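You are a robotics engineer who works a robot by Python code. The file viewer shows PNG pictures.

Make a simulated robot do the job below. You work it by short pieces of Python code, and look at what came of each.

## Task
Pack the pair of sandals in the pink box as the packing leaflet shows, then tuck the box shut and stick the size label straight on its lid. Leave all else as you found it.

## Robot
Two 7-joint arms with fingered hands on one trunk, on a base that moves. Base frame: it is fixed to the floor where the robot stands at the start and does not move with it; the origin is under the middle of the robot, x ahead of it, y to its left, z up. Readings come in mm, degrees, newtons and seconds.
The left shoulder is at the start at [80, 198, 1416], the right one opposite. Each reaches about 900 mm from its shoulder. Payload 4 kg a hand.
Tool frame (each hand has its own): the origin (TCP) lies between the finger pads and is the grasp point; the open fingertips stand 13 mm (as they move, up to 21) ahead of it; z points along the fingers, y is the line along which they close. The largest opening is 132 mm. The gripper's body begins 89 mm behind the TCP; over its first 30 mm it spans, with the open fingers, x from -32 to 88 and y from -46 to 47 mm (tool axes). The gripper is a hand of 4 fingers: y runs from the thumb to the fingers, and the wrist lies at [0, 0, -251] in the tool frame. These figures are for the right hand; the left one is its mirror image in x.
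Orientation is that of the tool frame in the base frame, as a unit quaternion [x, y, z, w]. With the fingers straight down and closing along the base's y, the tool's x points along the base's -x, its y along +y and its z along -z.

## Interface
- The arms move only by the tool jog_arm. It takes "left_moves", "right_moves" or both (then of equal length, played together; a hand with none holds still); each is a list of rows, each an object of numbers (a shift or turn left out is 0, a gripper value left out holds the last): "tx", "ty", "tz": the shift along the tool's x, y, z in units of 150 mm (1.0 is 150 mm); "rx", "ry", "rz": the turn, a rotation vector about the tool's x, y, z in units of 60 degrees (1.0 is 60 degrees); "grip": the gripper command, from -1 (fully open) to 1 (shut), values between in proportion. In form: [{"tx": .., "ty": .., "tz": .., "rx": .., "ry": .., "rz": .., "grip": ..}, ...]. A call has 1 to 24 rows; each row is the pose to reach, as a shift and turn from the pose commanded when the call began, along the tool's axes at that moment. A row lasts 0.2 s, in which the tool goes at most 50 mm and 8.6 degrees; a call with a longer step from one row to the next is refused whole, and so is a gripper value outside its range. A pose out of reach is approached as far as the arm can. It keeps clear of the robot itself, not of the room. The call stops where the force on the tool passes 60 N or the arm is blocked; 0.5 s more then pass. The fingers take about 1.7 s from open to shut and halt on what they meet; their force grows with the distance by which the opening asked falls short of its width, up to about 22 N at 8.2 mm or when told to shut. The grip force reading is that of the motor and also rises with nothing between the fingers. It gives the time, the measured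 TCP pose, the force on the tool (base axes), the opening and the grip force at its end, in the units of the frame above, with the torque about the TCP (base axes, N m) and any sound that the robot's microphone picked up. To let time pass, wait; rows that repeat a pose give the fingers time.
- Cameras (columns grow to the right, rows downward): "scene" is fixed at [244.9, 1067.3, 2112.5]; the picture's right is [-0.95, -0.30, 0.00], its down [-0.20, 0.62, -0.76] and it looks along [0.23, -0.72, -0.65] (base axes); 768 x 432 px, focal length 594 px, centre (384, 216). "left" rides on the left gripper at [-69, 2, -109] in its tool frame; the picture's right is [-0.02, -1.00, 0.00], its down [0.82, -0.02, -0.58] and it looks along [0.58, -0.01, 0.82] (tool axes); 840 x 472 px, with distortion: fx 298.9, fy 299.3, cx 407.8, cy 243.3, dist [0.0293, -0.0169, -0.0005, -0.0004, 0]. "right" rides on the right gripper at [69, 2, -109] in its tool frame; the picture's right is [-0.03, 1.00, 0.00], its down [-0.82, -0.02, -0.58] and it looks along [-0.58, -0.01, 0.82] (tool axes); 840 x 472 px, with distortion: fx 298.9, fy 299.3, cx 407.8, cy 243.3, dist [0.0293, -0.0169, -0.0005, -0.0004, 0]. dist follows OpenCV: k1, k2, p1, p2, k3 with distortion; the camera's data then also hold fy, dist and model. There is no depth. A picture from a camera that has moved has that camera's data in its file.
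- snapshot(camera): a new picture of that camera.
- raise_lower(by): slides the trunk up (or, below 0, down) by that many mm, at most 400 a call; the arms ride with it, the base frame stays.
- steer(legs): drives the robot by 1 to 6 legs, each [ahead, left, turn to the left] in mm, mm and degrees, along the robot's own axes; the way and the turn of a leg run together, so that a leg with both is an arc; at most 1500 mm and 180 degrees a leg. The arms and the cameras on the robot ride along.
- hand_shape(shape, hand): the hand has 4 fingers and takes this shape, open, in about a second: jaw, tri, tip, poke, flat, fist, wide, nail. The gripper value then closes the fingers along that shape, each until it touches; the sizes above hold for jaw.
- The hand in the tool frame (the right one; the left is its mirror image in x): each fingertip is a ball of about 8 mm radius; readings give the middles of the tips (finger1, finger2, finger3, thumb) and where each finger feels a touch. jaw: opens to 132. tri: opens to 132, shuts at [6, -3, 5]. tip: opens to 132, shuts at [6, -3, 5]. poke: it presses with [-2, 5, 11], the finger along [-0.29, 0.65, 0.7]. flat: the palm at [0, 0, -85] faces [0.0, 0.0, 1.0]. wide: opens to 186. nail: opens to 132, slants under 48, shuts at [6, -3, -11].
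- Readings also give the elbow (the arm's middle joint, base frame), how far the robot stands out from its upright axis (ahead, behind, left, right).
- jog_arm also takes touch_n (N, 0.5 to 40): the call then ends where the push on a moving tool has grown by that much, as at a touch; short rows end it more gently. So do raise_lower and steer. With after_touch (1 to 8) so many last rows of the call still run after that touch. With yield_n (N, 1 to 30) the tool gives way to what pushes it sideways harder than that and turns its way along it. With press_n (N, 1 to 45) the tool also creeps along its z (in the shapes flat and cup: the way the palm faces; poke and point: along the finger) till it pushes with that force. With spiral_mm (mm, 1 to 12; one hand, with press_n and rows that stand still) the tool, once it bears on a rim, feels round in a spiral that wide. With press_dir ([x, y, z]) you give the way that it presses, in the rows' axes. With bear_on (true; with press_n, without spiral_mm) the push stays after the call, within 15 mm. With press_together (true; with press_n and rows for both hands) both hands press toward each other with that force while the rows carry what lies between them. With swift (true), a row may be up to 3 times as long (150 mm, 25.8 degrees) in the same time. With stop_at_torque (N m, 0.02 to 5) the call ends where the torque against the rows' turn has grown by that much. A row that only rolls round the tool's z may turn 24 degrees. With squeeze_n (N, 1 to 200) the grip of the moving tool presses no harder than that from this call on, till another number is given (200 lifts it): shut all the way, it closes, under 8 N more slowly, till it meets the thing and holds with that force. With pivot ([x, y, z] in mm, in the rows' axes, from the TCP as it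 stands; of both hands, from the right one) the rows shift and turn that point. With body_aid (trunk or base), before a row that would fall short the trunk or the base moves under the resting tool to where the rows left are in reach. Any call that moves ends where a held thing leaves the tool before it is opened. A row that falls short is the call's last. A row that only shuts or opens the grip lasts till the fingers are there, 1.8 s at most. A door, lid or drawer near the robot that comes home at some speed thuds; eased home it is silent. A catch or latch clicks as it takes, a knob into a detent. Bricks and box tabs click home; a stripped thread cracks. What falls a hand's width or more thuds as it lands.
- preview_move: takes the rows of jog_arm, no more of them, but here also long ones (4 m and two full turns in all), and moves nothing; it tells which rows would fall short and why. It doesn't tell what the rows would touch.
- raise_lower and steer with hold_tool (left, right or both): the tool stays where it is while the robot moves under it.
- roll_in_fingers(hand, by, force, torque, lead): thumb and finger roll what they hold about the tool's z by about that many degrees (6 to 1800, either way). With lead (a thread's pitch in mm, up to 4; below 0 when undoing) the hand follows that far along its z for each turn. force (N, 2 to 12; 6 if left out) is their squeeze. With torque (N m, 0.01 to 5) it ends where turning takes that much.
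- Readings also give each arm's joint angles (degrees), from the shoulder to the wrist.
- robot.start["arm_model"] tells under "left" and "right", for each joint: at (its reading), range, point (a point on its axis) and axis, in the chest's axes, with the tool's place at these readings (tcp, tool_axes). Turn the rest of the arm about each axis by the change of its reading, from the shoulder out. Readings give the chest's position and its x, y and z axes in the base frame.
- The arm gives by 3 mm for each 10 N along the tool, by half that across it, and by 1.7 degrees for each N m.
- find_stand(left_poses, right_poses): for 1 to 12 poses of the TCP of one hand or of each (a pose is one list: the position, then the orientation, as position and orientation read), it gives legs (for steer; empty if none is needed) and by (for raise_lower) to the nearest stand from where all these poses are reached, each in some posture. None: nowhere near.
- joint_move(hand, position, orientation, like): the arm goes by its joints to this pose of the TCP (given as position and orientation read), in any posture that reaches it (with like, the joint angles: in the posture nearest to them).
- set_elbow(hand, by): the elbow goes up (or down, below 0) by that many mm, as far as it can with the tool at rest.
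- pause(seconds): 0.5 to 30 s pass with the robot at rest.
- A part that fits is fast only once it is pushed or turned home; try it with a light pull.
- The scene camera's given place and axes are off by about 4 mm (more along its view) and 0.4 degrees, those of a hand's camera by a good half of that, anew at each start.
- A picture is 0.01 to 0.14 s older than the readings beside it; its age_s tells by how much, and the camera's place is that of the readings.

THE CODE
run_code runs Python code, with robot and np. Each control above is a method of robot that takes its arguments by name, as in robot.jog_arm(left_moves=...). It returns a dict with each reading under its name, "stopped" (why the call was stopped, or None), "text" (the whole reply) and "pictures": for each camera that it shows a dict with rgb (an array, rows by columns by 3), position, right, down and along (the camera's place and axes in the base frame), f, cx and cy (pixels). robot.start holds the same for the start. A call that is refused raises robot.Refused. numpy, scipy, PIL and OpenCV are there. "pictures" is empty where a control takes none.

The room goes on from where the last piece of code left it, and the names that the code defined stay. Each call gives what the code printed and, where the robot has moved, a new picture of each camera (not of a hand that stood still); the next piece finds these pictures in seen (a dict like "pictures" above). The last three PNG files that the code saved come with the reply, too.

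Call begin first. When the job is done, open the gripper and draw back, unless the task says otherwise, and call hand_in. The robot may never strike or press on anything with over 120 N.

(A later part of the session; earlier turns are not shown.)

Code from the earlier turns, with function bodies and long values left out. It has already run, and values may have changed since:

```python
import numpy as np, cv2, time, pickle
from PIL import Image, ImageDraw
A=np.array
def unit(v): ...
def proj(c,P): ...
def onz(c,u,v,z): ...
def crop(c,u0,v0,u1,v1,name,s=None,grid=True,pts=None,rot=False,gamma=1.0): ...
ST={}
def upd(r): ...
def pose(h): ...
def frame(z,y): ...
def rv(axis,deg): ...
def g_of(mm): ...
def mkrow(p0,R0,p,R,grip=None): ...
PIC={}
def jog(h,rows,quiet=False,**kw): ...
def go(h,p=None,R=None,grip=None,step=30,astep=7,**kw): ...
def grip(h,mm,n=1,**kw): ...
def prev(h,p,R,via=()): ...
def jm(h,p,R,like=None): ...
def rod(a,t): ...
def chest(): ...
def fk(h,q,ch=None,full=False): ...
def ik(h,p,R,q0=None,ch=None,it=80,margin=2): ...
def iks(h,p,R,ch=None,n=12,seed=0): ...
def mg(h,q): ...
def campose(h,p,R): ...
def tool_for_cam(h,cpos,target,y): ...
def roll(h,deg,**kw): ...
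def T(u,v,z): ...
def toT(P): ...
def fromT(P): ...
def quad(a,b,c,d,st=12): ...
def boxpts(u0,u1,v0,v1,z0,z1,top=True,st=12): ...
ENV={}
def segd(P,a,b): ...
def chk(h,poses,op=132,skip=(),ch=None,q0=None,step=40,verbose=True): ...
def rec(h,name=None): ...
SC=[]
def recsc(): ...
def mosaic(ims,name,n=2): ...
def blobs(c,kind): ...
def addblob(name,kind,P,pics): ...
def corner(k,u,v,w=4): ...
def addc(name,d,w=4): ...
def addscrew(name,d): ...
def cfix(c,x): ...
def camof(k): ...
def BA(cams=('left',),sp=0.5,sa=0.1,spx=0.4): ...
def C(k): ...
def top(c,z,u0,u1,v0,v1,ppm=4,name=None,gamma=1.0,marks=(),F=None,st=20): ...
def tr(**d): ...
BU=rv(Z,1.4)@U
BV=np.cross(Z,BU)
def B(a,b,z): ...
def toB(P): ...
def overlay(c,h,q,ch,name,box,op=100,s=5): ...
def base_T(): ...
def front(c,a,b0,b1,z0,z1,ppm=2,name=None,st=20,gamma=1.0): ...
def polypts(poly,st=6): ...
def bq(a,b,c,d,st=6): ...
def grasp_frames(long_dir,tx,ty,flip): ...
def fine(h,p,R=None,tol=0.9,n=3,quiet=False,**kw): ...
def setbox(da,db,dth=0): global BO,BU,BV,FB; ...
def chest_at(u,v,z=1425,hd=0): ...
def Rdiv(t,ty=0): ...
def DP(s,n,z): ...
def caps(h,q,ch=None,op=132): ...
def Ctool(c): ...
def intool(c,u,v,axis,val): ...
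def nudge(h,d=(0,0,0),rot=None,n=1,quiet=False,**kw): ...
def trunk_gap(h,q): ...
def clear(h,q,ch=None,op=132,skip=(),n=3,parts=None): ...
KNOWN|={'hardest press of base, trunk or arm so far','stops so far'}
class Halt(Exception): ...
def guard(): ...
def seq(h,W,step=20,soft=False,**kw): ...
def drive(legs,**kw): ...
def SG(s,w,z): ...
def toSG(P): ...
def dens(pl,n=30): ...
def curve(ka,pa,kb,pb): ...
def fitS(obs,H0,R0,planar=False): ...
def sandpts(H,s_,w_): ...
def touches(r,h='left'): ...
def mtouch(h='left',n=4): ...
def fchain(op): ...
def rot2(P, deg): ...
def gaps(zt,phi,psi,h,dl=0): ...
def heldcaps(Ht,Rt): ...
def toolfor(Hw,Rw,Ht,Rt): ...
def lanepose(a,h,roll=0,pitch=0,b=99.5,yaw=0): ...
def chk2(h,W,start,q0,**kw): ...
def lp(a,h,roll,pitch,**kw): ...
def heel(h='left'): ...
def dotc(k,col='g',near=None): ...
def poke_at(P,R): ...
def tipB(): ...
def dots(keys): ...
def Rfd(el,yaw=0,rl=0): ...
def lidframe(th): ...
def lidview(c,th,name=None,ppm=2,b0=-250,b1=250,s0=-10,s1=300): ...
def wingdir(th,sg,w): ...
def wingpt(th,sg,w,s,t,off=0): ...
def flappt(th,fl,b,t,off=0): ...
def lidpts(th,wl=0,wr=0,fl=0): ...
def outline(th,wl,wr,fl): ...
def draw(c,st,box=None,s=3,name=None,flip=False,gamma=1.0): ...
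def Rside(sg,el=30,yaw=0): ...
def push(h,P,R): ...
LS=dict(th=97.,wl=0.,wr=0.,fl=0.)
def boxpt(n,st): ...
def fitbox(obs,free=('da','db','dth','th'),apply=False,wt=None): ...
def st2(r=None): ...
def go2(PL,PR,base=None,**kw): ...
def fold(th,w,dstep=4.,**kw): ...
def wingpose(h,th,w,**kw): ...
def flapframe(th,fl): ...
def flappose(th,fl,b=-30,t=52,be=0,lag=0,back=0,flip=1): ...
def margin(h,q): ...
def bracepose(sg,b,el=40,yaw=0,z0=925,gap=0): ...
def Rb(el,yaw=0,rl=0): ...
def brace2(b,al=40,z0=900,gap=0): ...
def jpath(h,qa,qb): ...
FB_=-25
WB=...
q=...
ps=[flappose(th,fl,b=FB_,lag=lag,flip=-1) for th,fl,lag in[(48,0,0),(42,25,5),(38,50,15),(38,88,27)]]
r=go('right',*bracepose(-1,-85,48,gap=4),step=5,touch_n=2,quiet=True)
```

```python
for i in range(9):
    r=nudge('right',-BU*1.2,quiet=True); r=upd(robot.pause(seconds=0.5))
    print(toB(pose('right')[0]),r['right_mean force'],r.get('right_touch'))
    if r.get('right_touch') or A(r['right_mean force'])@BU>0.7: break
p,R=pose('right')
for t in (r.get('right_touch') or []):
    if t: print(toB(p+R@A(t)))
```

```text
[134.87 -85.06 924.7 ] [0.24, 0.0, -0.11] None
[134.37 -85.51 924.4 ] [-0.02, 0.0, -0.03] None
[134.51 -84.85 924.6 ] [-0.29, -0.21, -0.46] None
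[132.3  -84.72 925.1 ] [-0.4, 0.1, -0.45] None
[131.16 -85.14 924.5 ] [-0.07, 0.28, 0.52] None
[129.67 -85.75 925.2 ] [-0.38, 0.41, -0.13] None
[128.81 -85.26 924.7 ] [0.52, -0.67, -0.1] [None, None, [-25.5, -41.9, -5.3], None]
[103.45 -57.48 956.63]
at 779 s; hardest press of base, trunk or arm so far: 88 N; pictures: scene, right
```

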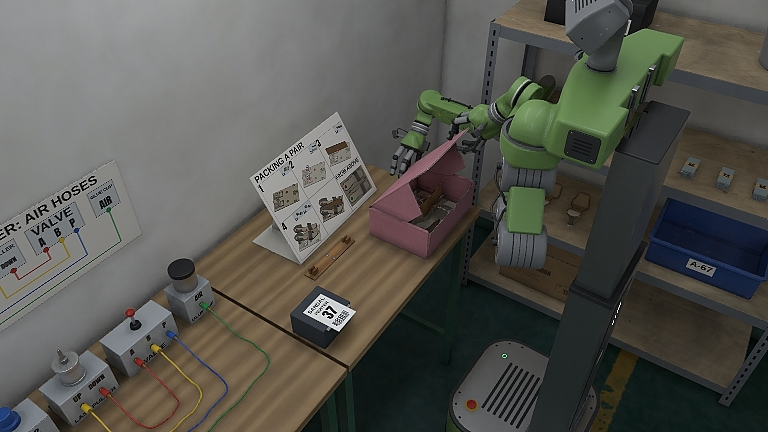

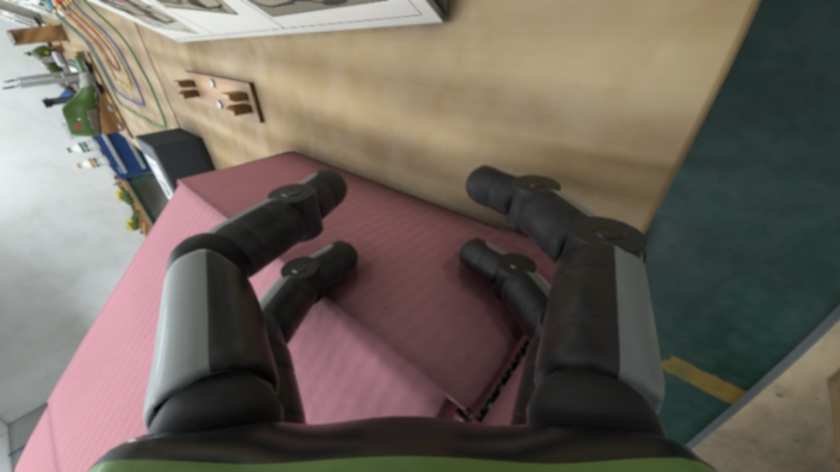

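```python
FB_=-42
def FP(th,fl,lag=0,**kw): return flappose(th,fl,b=FB_,lag=lag,flip=-1,**kw)
r=go('left',*FP(48.4,0,back=30),step=10,touch_n=3,quiet=True); print(r['stopped'])
r=go('left',*FP(48.4,0),step=8,touch_n=3,quiet=True); print(r['stopped']); fine('left',*FP(48.4,0))
r=jog('left',[{'grip':g_of(10)},{'grip':1},{'grip':1}],squeeze_n=18,quiet=True); r=st2(); print(r.get('left_touch'),r['left_grip_force'])
rec('left','f1')
fc=dict(th=48.4,fl=0.,lag=0.)
def ffold(th,fl,lag,**kw):
    n=int(np.ceil(max(abs(th-fc['th'])/1.5,abs(fl-fc['fl'])/4,abs(th-fl+lag-fc['th']+fc['fl']-fc['lag'])/5,1)))
    p0,R0=pose('left')
    rows=[mkrow(p0,R0,*FP(*[a+(b-a)*i/n for a,b in zip(fc.values(),(th,fl,lag))])) for i in range(1,n+1)]
    r=jog('left',rows,quiet=True,**kw)
    if r['stopped']: st2(); raise Halt(r['stopped'])
    fc.update(th=th,fl=fl,lag=lag); print(fc); return st2()
ffold(45,10,-3,touch_n=20)
ffold(43,25,-3,touch_n=20)
rec('left','f2'); recsc()
mosaic([draw(C('f1'),(48.4,88,88,0),s=1),draw(C('f2'),(43,88,88,25),s=1)],'/tmp/a.png',n=1)
draw(C(SC[-1]),(43,88,88,25),box=(340,90,520,280),s=5,name='/tmp/b.png');None
```

```text
None
None
left at T [ 587.5  -196.48 1148.5 ] B [ -65.59  -42.05 1148.5 ] F [0.1, -0.4, 0.2]
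  left B [ -65.7  -42.  1147.3] F(a,b,z) [1.6 0.1 0.4] M [0.05 0.02 0.02] open 0.4 touch 4
  right B [128.  -86.3 923.4] F(a,b,z) [0.4 0.1 0.1] M [ 0.    0.   -0.02] open 49.8 touch 0
[[-17.4, 1.2, 4.9], [18.0, 0.6, 4.8], [18.7, -2.2, 5.0], [-19.6, -1.8, 4.5]] 17.9
{'th': 45, 'fl': 10, 'lag': -3}
  left B [ -84.7  -43.4 1133.5] F(a,b,z) [-2.8 -1.1  3.1] M [-0.03  0.11 -0.04] open 0.5 touch 4
  right B [127.8 -86.5 923.8] F(a,b,z) [ 0.1 -0.2 -0.1] M [0.   0.03 0.  ] open 49.8 touch 0
{'th': 43, 'fl': 25, 'lag': -3}
  left B [ -95.6  -40.5 1113.1] F(a,b,z) [-5.1 -1.3  4.6] M [-0.01  0.11 -0.03] open 1.1 touch 4
  right B [127.9 -86.2 924. ] F(a,b,z) [ 1.7  0.2 -0.1] M [ 0.03  0.05 -0.01] open 49.5 touch 2
at 790 s; hardest press of base, trunk or arm so far: 88 N; pictures: scene, left, a.png, b.png
```

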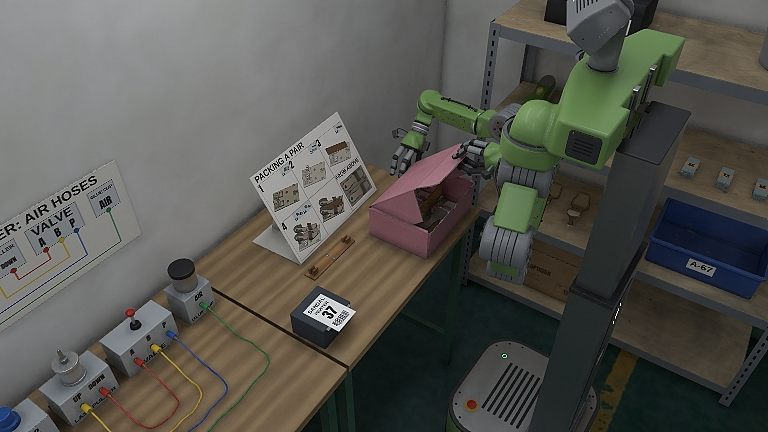

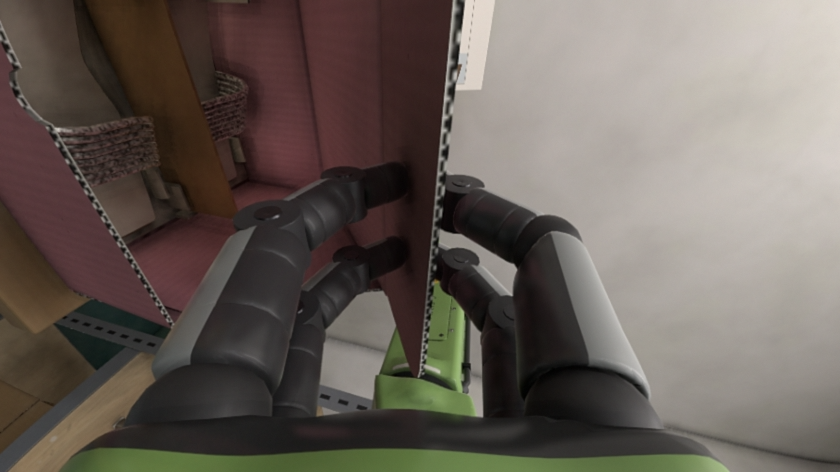

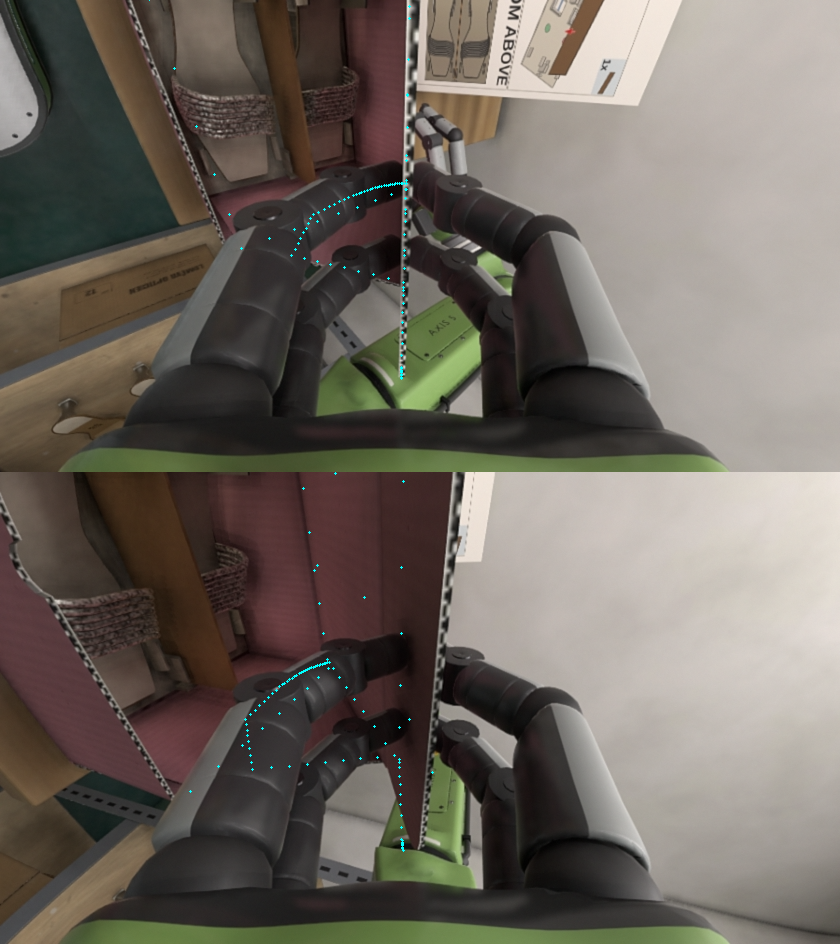

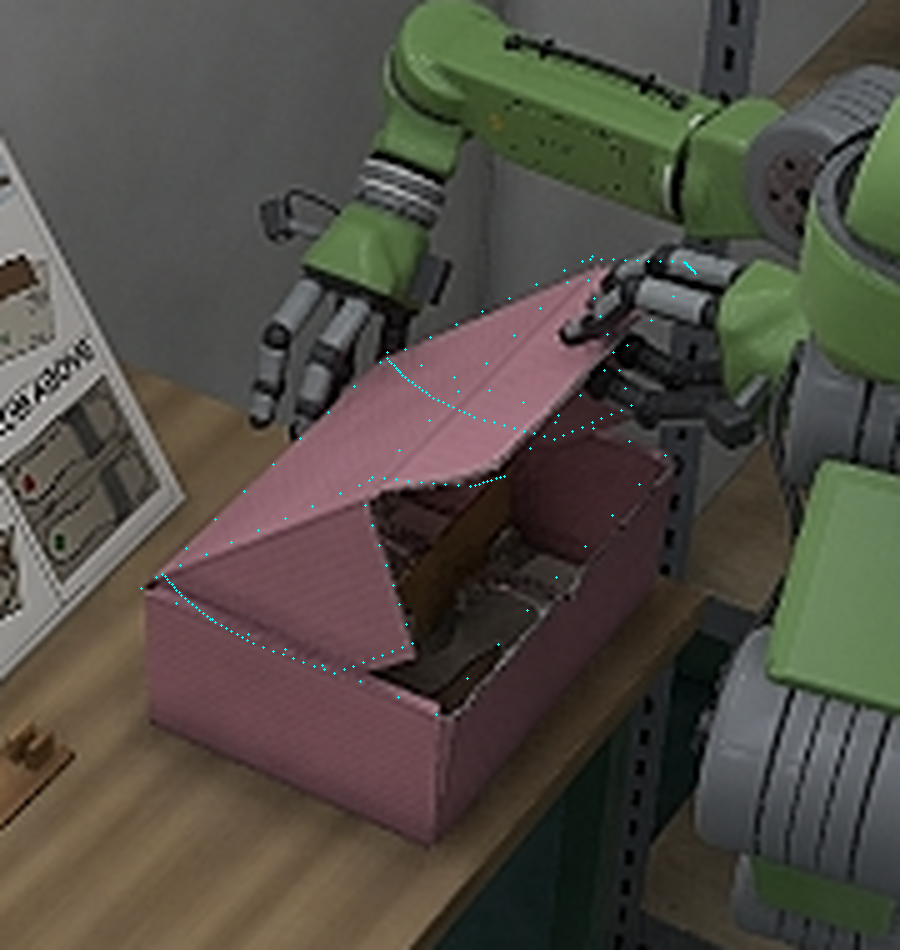

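```python
ffold(41,45,5,touch_n=20)
ffold(39,66,16,touch_n=20)
rec('left','f3')
ffold(38,90,28,touch_n=20)
rec('left','f4'); recsc()
mosaic([draw(C('f3'),(39,88,88,66),s=1),draw(C('f4'),(38,88,88,90),s=1)],'/tmp/a.png',n=1)
draw(C(SC[-1]),(38,88,88,90),box=(340,90,520,280),s=5,name='/tmp/b.png'); print(ST['left_joint angles'],ST['chest position'])
```

```text
{'th': 41, 'fl': 45, 'lag': 5}
  left B [-103.2  -41.5 1089.2] F(a,b,z) [-13.9   1.9   9.9] M [ 0.03 -0.01  0.04] open 1.8 touch 4
  right B [130.9 -85.8 926.1] F(a,b,z) [11.3 -0.1 -2.7] M [-0.06  0.2  -0.2 ] open 49.3 touch 2
{'th': 39, 'fl': 66, 'lag': 16}
  left B [ -98.6  -43.  1061. ] F(a,b,z) [-9.4  2.7  6.3] M [-0.05 -0.16  0.07] open 2.7 touch 4
  right B [131.8 -85.4 925.7] F(a,b,z) [11.2 -0.9 -2.6] M [-0.06  0.25 -0.2 ] open 49.3 touch 2
{'th': 38, 'fl': 90, 'lag': 28}
  left B [ -90.3  -42.9 1043.2] F(a,b,z) [-9.3  2.1  6.3] M [ 0.   -0.28  0.03] open 2.7 touch 4
  right B [131.5 -85.5 925.6] F(a,b,z) [10.6 -1.  -2.1] M [-0.05  0.21 -0.2 ] open 49.6 touch 2
[-74.6, -27.4, 35.7, 69.8, -85.9, -100.6, -42.5] [133.6, -186.0, 1347.2]
at 797 s; hardest press of base, trunk or arm so far: 88 N; pictures: scene, left, a.png, b.png
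```

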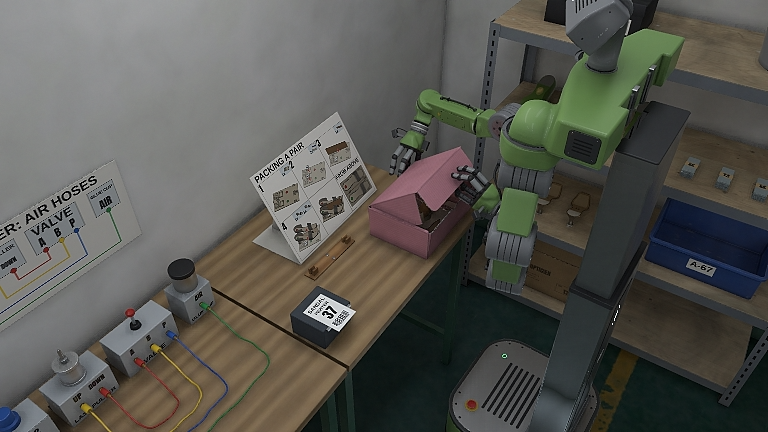

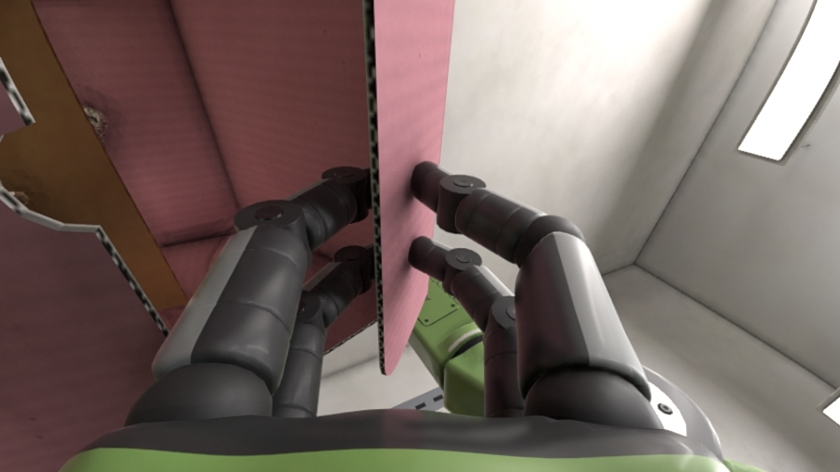

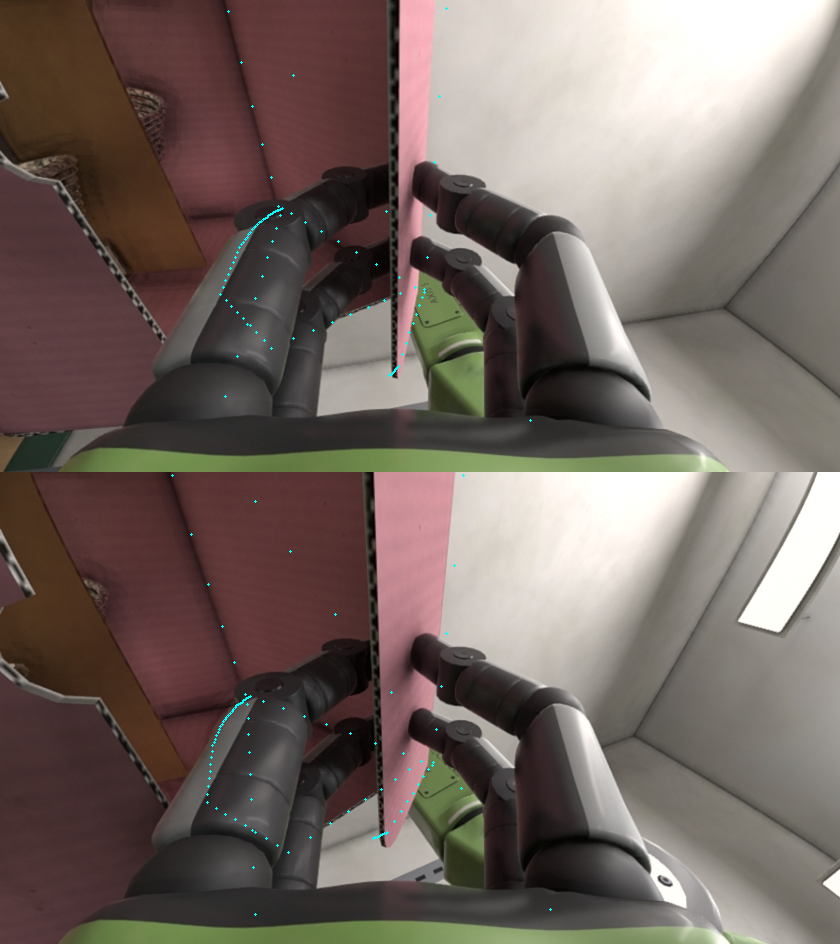

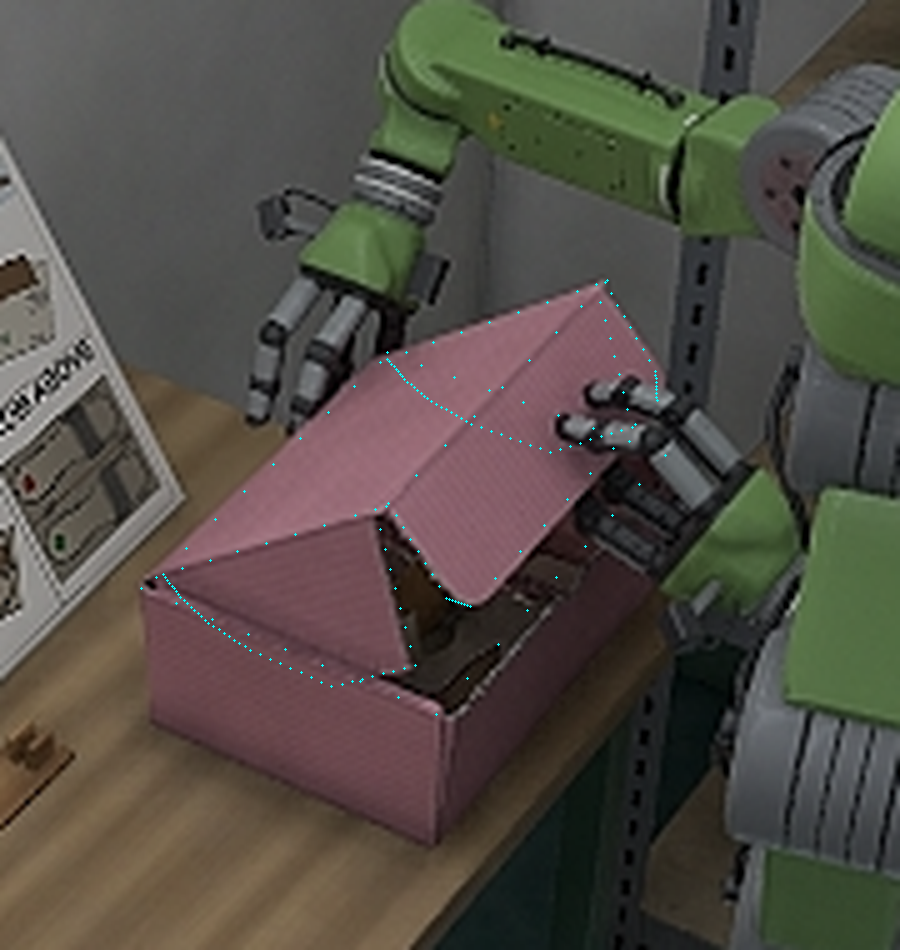

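```python
ffold(41,103,35,touch_n=12)
rec('left','f5')
for fl in (92,82,72):
    r=ffold(41-(103-fl)*0.05,fl,35-(103-fl)*0.6)
    df,nf=flapframe(fc['th'],fl); Fn=-A(r['left_mean force'])@nf; print('  normal force',Fn)
    if Fn<1.0: break
rec('left','f6'); recsc()
mosaic([draw(C('f5'),(41,88,88,100),s=1),draw(C('f6'),(fc['th'],88,88,fc['fl']),s=1)],'/tmp/a.png',n=1)
```

```text
{'th': 41, 'fl': 103, 'lag': 35}
  left B [ -75.9  -42.5 1046.4] F(a,b,z) [-11.7  -0.3   9.3] M [ 0.01 -0.55 -0.17] open 2.3 touch 4
  right B [130.9 -85.  926.3] F(a,b,z) [11.5 -0.4 -2.8] M [-0.02  0.24 -0.2 ] open 49.4 touch 2
{'th': 40.45, 'fl': 92, 'lag': 28.4}
  left B [ -81.4  -42.5 1048. ] F(a,b,z) [-8.4 -1.4  7. ] M [ 0.04 -0.46 -0.11] open 1.9 touch 4
  right B [130.9 -85.3 926.3] F(a,b,z) [10.1 -0.4 -1.8] M [-0.05  0.21 -0.22] open 49.3 touch 2
  normal force 10.8960101442927
{'th': 39.95, 'fl': 82, 'lag': 22.4}
  left B [ -89.4  -40.8 1052.3] F(a,b,z) [-4.7 -0.8  4.1] M [-0.02 -0.26  0.04] open 1.7 touch 4
  right B [130.2 -85.2 925.3] F(a,b,z) [ 6.2 -0.2 -0.8] M [-0.04  0.16 -0.17] open 50.1 touch 1
  normal force 6.194060883490705
{'th': 39.45, 'fl': 72, 'lag': 16.400000000000002}
  left B [ -94.9  -40.8 1058.3] F(a,b,z) [-1.6  0.6  2.6] M [-0.01 -0.14  0.05] open 1.7 touch 4
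  right B [130.  -85.4 925.6] F(a,b,z) [ 4.4 -0.8 -0.3] M [ 0.    0.15 -0.08] open 49.8 touch 1
  normal force 2.9879275054670873
at 804 s; hardest press of base, trunk or arm so far: 88 N; pictures: scene, left, a.png
```

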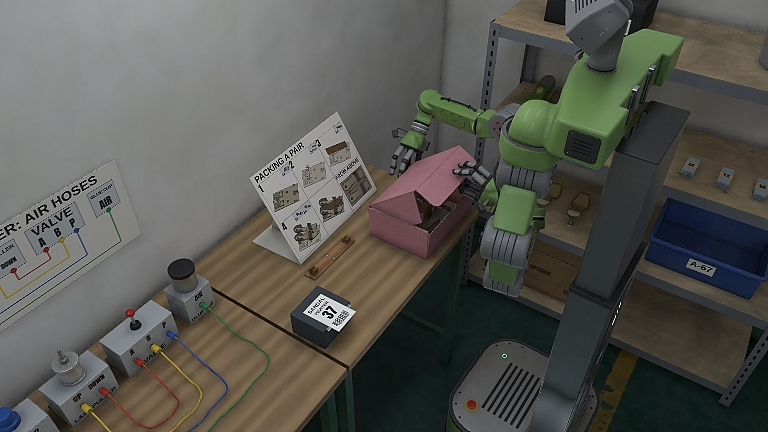

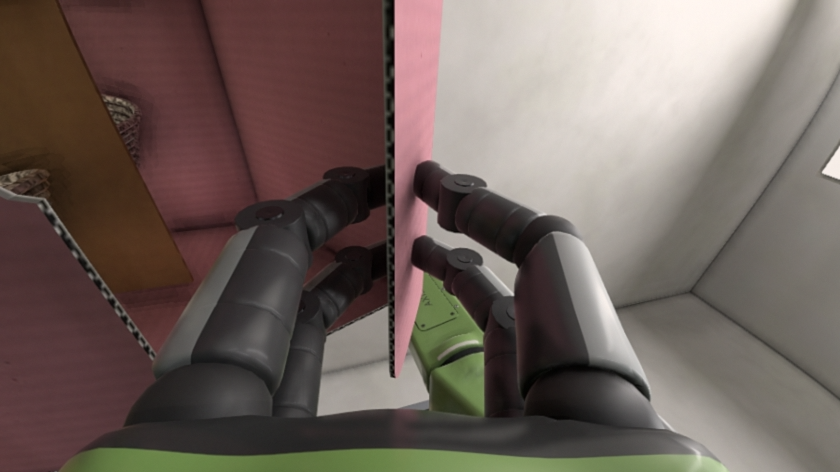

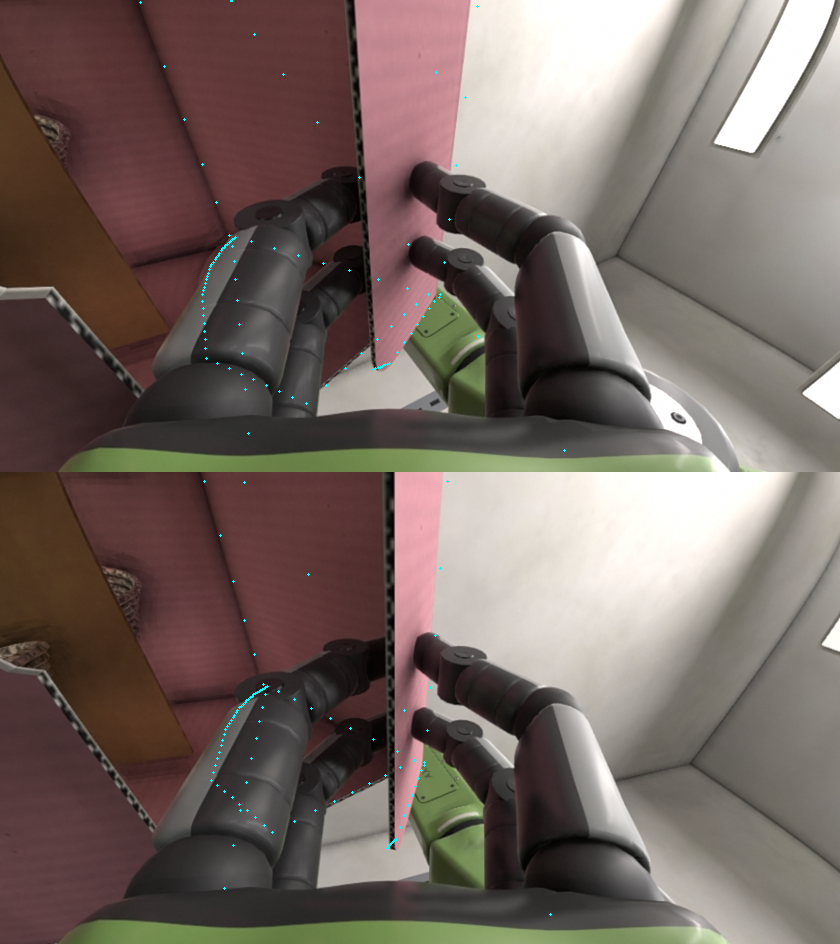

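```python
ffold(40,70,8)
for mm in (8,16,26): 
    r=grip('left',mm,quiet=True); print(r.get('left_touch'))
st2(); rec('left','f7')
p0,R0=pose('left')
r=nudge('left',-R0[:,2]*55,n=6,touch_n=3,quiet=True); print(r['stopped'],toB(pose('left')[0]))
rec('left','f8'); recsc()
draw(C(SC[-1]),(41,88,88,70),box=(340,90,520,280),s=5,name='/tmp/b.png');
mosaic([draw(C('f7'),(41,88,88,70),s=1),draw(C('f8'),(41,88,88,70),s=1)],'/tmp/a.png',n=1)
```

```text
{'th': 40, 'fl': 70, 'lag': 8}
  left B [ -98.   -42.5 1061.4] F(a,b,z) [-1.4  2.   1.4] M [-0.06 -0.11  0.12] open 0.5 touch 4
  right B [128.  -86.  924.9] F(a,b,z) [ 2.8 -0.7  0.2] M [ 0.01  0.1  -0.05] open 49.8 touch 1
None
None
None
  left B [ -97.4  -42.5 1061.3] F(a,b,z) [ 0.1 -0.1  0.1] M [ 0.02  0.01 -0.01] open 24.8 touch 0
  right B [128.  -86.  924.5] F(a,b,z) [2.2 0.4 0.2] M [ 0.04  0.09 -0.04] open 50.1 touch 1
None [-148.6   -43.22 1039.9 ]
at 811 s; hardest press of base, trunk or arm so far: 88 N; pictures: scene, left, b.png, a.png
```

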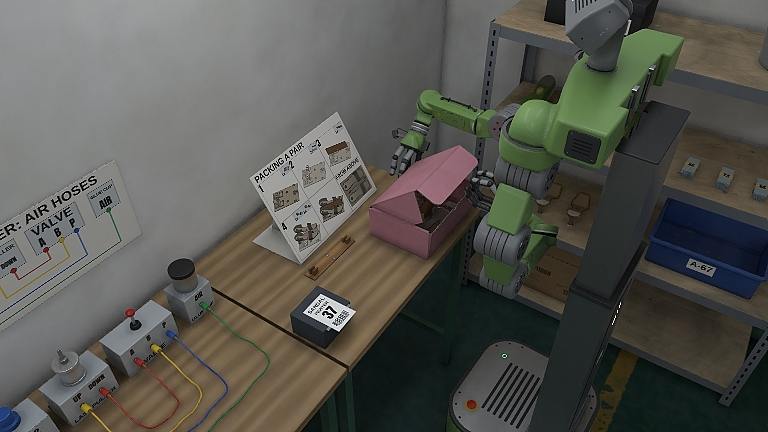

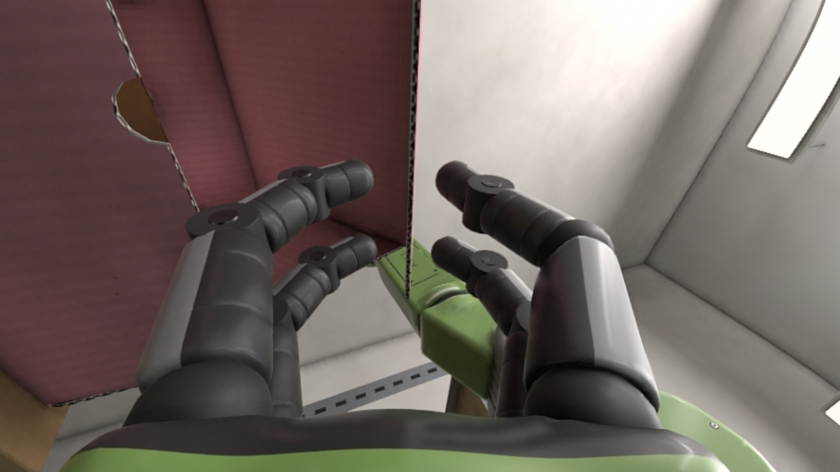

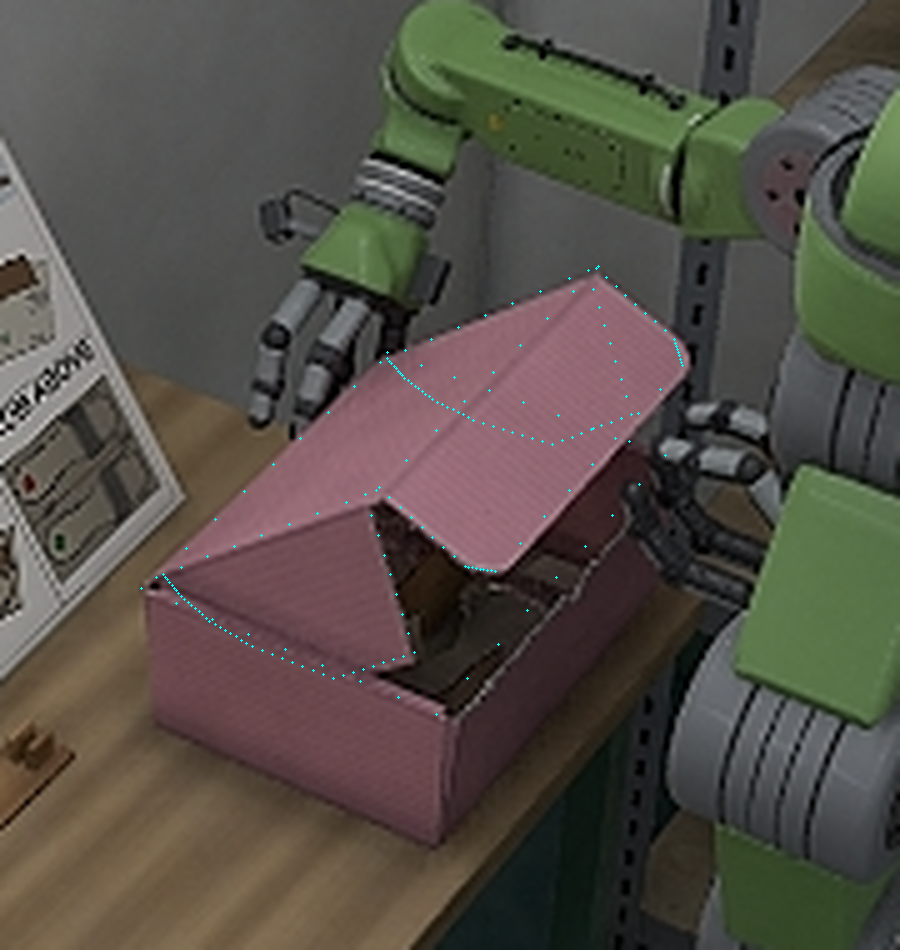

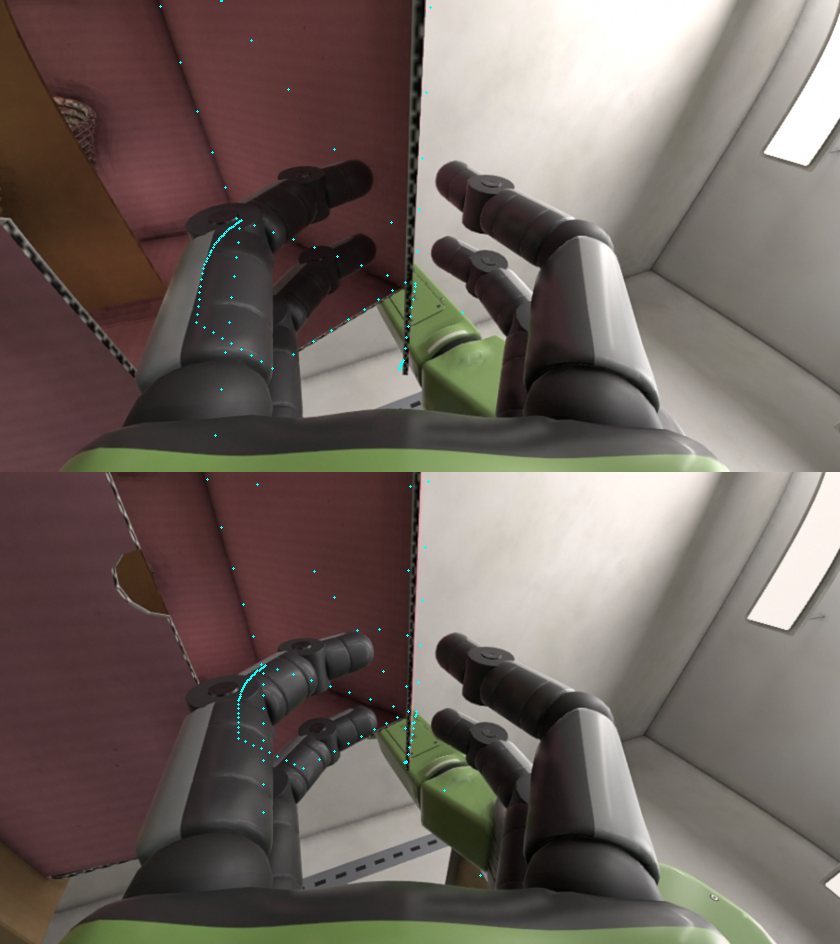

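```python
LS.update(th=40,fl=67); ENV['lid']=lidpts(*LS.values())
TL=50; OPL=46
def cuppose(th,fl,back=0,b=None):
    O,e,n=lidframe(th); low=flappt(th,fl,FB_ if b is None else b,TL,10.5+back)
    y=unit(e*0.17+n*0.985); z=unit(-e*0.985+n*0.17); R=frame(z,y)
    return low-R@A([0,OPL/2+8,5]),R
p0,R0=pose('left')
W=[(B(-165,FB_,1075),rv(BV,35)@R0),cuppose(40,67,back=35),cuppose(40,67,back=8)]
print([np.degrees(np.arcsin(-R[2,2])) for p,R in W])
q=chk('left',W,op=OPL)
chk2('left',[cuppose(40,85),cuppose(37,111),cuppose(26,111),cuppose(18,111)],W[-1],q,op=OPL,skip=('lid',))
for th,fl in[(37,111),(26,111),(22,111),(18,111)]:
    p,R=cuppose(th,fl); O,e,n=lidframe(th); up=p+R@A([0,-OPL/2-8,5])-O
    print(th,fl,'upper tip s,n',up@e,up@n,'flap tip',toB(flappt(th,108,0,78)),'low tip',toB(p+R@A([0,OPL/2+8,5])))
```

```text
[np.float64(13.566286655257912), np.float64(49.792146242917475), np.float64(49.792146242917475)]
[ 488.15 -199.86 1075.  ] q [ -94.  -39.   52.   98.  -36. -124.  -65.] err 0.0 worst [(30, 'lid', 'tip'), (61, 'box', 'fin'), (113, 'sandGbox', 'fin')] end [(38, 'lid', 'tip'), (98, 'box', 'tip'), (146, 'sandGbox', 'tip')]
[ 556.14 -197.51 1130.23] q [ -63.  -31.   79.   91.   21. -149.  -78.] err 0.2 worst [(21, 'lid', 'tip'), (113, 'box', 'tip'), (157, 'sandGbox', 'tip')] end [(37, 'lid', 'tip'), (138, 'TRUNK', 'j3'), (140, 'box', 'tip')]
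[ 568.39 -197.09 1106.17] q [ -61.  -29.   73.   93.   18. -143.  -83.] err 0.0 worst [(10, 'lid', 'tip'), (115, 'box', 'tip'), (136, 'TRUNK', 'j3')] end [(10, 'lid', 'tip'), (115, 'box', 'tip'), (136, 'TRUNK', 'j3')]
[ 578.55 -196.73 1084.46] q [ -59.  -28.   68.   94.   15. -137.  -86.] err 0.0 worst [(93, 'box', 'tip'), (132, 'sandGbox', 'tip'), (134, 'TRUNK', 'j3')] end [(93, 'box', 'tip'), (132, 'sandGbox', 'tip'), (134, 'TRUNK', 'j3')]
[ 589.66 -196.35 1060.06] q [ -59.  -28.   61.   96.    8. -127.  -91.] err 0.0 worst [(70, 'box', 'tip'), (109, 'sandGbox', 'tip'), (130, 'div', 'tip')] end [(70, 'box', 'tip'), (109, 'sandGbox', 'tip'), (130, 'div', 'tip')]
[ 573.6  -196.91 1026.85] q [ -67.  -32.   50.  101.  -13. -113.  -88.] err 0.0 worst [(32, 'box', 'tip'), (82, 'sandGbox', 'tip'), (112, 'div', 'tip')] end [(32, 'box', 'tip'), (82, 'sandGbox', 'tip'), (112, 'div', 'tip')]
[ 566.05 -197.17 1001.08] q [ -72.  -33.   44.   99.  -26. -105.  -82.] err 0.2 worst [(4, 'box', 'tip'), (62, 'sandGbox', 'tip'), (101, 'div', 'tip')] end [(4, 'box', 'tip'), (62, 'sandGbox', 'tip'), (101, 'div', 'tip')]
37 111 upper tip s,n 181.3395827226145 -10.65485087647861 flap tip [ -84.12   -0.   1006.61] low tip [ -82.6   -42.   1035.19]
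26 111 upper tip s,n 181.3395827226144 -10.654850876478609 flap tip [-89.61  -0.   970.43] low tip [-93.58 -42.   998.78]
22 111 upper tip s,n 181.33958272261438 -10.654850876478543 flap tip [-89.88   0.   957.11] low tip [-95.81 -42.   985.11]
18 111 upper tip s,n 181.33958272261447 -10.654850876478765 flap tip [-89.21  -0.   943.8 ] low tip [-97.08 -42.   971.32]
at 811 s; hardest press of base, trunk or arm so far: 88 N; pictures: none, as the robot has not moved
```

```python
W=[(B(-157,FB_,1088),rv(BV,35)@R0),cuppose(40,67,back=35)]
chk('left',W,op=26)
seq('left',W,step=12,astep=5,touch_n=4)
grip('left',OPL,quiet=True)
seq('left',[cuppose(40,67,back=8)],step=8,touch_n=3,soft=True)
rec('left','f9'); recsc(); st2()
draw(C('f9'),(40,88,88,67),s=1,name='/tmp/a.png');None
```

```text
[ 496.14 -199.58 1088.  ] q [ -92.  -40.   54.   98.  -37. -122.  -69.] err 0.0 worst [(18, 'lid', 'tip'), (84, 'box', 'fin'), (133, 'sandGbox', 'fin')] end [(29, 'lid', 'tip'), (112, 'box', 'tip'), (157, 'sandGbox', 'tip')]
[ 556.14 -197.51 1130.23] q [ -63.  -31.   79.   90.   21. -149.  -78.] err 0.1 worst [(25, 'lid', 'tip'), (117, 'box', 'tip'), (161, 'sandGbox', 'tip')] end [(39, 'lid', 'tip'), (139, 'TRUNK', 'j3'), (146, 'box', 'tip')]
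left T [ 557.88 -197.49 1131.  ] B [ -95.23  -42.04 1131.  ] F [0.1, 0.1, -0.7] M [-0.01, -0.02, -0.01] q [-63.1, -32.1, 80.7, 89.4, 20.6, -148.1, -78.3] open 24.9
left T [ 569.06 -196.75 1105.7 ] B [ -84.03  -41.69 1105.7 ] F [-0.1, 0.4, 0.0] M [-0.01, 0.02, 0.01] q [-61.2, -31.2, 75.2, 91.1, 17.0, -141.4, -82.6] open 44.7
  left B [ -83.9  -41.8 1105.6] F(a,b,z) [0.2 0.  0.3] M [-0.01  0.01 -0.06] open 44.7 touch 0
  right B [128.  -86.3 924.6] F(a,b,z) [ 1.6 -0.   0.2] M [ 0.03  0.07 -0.06] open 49.6 touch 1
at 820 s; hardest press of base, trunk or arm so far: 88 N; pictures: scene, left, a.png
```

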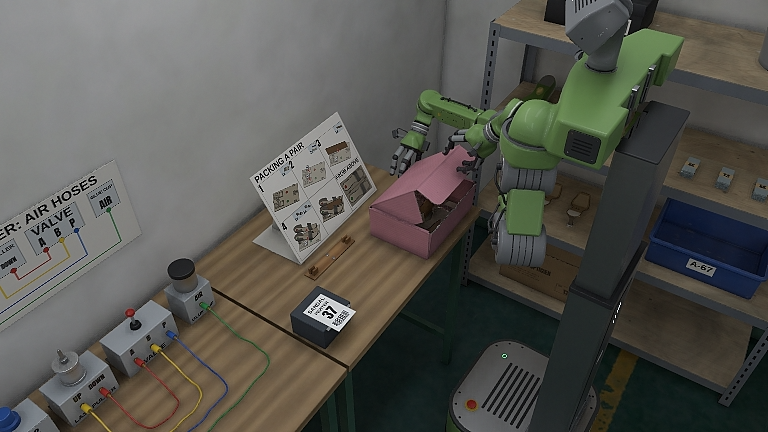

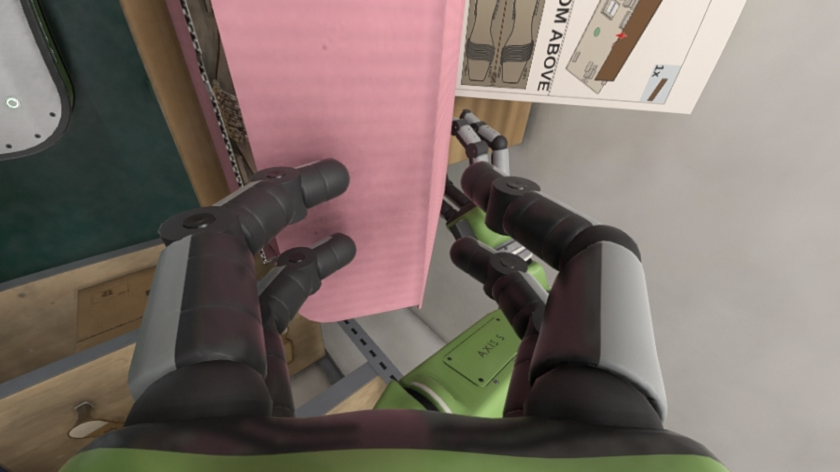

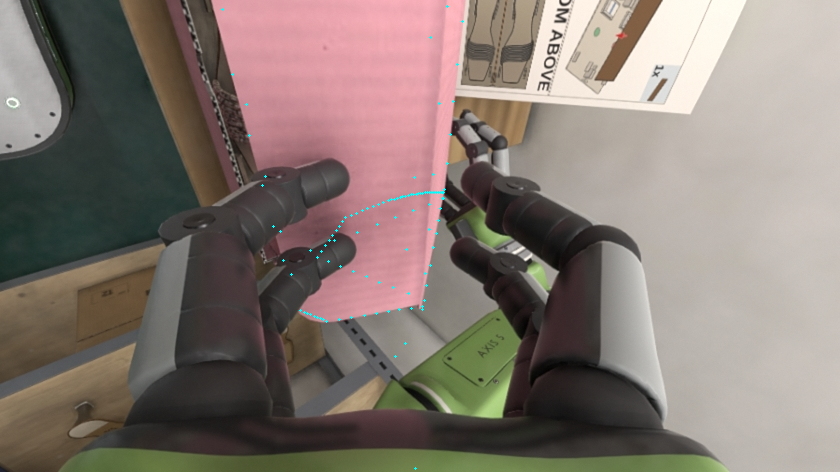

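```python
c=C('f9')
crop(c,150,0,330,290,'/tmp/a.png',s=4,gamma=0.7)
for uv_ in[(184,5),(213,100),(232,160),(264,260)]: print(uv_,toB(onz(c,*uv_,959)))
print(proj(c,A([B(-101,b,959) for b in(0,-40,-80,-143)])))
c=C('f1')
for uv_ in[(131,5),(170,110),(222,242)]: print('f1',uv_,toB(onz(c,*uv_,959)))
c=C('r15')
for uv_ in[(196,30),(236,160),(298,361)]: print('r15',uv_,toB(onz(c,*uv_,959)))
```

```text
(184, 5) [-117.16   32.45  959.  ]
(213, 100) [-117.49  -13.47  959.  ]
(232, 160) [-117.61  -51.04  959.  ]
(264, 260) [-117.53 -138.71  959.  ]
[[235.23  73.62]
 [252.98 139.71]
 [267.13 192.39]
 [284.21 256.69]]
f1 (131, 5) [-113.14   32.85  959.  ]
f1 (170, 110) [-114.27  -24.14  959.  ]
f1 (222, 242) [-115.81 -133.77  959.  ]
r15 (196, 30) [-104.12  137.75  959.  ]
r15 (236, 160) [-105.06   72.09  959.  ]
r15 (298, 361) [-107.35 -140.05  959.  ]
at 820 s; hardest press of base, trunk or arm so far: 88 N; pictures: a.png
```

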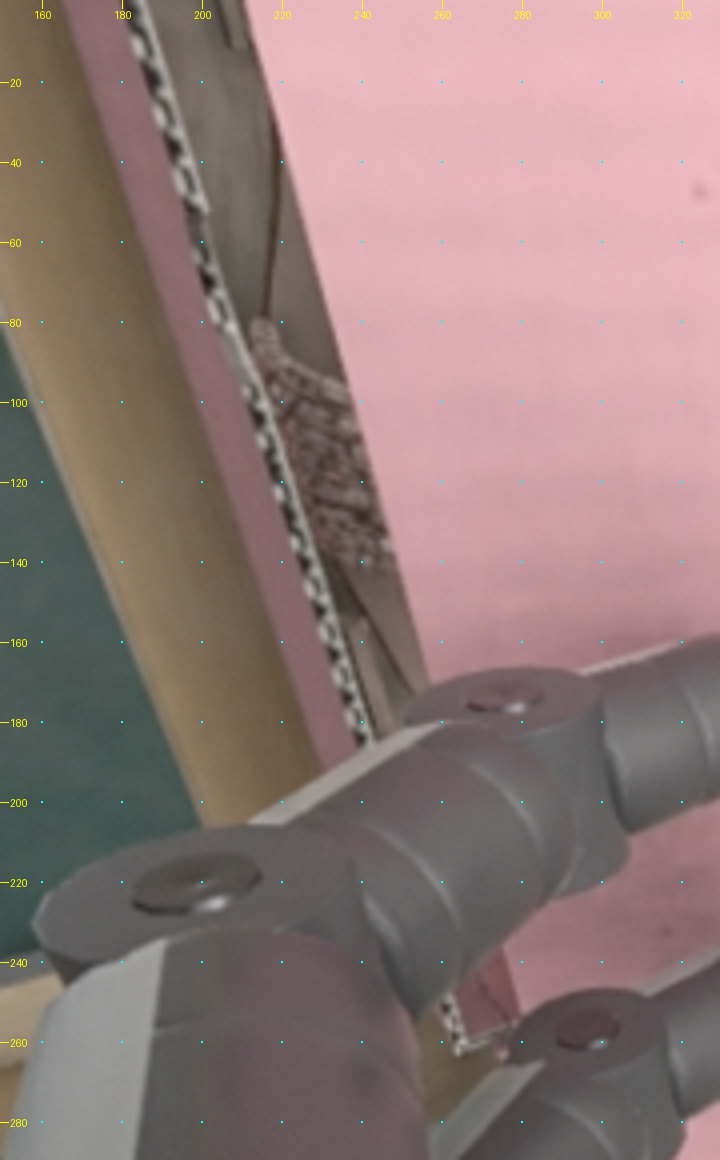

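```python
def cr(c,box,s,gamma=0.7):
    u0,v0,u1,v1=box; im=(255*(c['rgb'][v0:v1,u0:u1]/255.)**gamma).astype(np.uint8)
    return np.asarray(Image.fromarray(im).resize(((u1-u0)*s,(v1-v0)*s),Image.LANCZOS))
print(len(SC))
ims=[cr(s,(405,210,455,265),8) for s in (SC[0],PIC['sc_pack'],PIC['sc_w2'],SC[-1])]
Image.fromarray(np.hstack(ims)).save('/tmp/a.png')
ims=[cr(PIC['r15'],(180,5,280,85),5),cr(PIC['w3'],(185,40,285,120),5),cr(PIC['w8'],(400,40,500,120),5)]
ims2=[cr(PIC['w9'],(400,10,500,90),5),cr(PIC['w4'],(40,100,140,180),5),cr(PIC['w8r'],(290,50,390,130),5)]
Image.fromarray(np.vstack([np.hstack(ims),np.hstack(ims2)])).save('/tmp/b.png')
for k,pts in {'w3':[(204,90),(250,178)],'w4':[(56,150),(72,60)],'w4r':[(758,162),(748,30)],'w3r':[(607,97),(580,142)],'L1':[(181,126),(300,56),(380,8)]}.items():
    print(k,[toB(onz(C(k),u,v,959)).round(1)[:2].tolist() for u,v in pts])
```

```text
33
w3 [[-107.6, 134.4], [-108.3, 8.4]]
w4 [[-113.1, -143.1], [-108.9, -13.6]]
w4r [[-109.6, 140.1], [-112.3, -23.8]]
w3r [[-103.4, -144.8], [-102.5, -88.1]]
L1 [[-107.1, -138.1], [-104.7, 28.9], [-103.9, 102.1]]
at 820 s; hardest press of base, trunk or arm so far: 88 N; pictures: a.png, b.png
```

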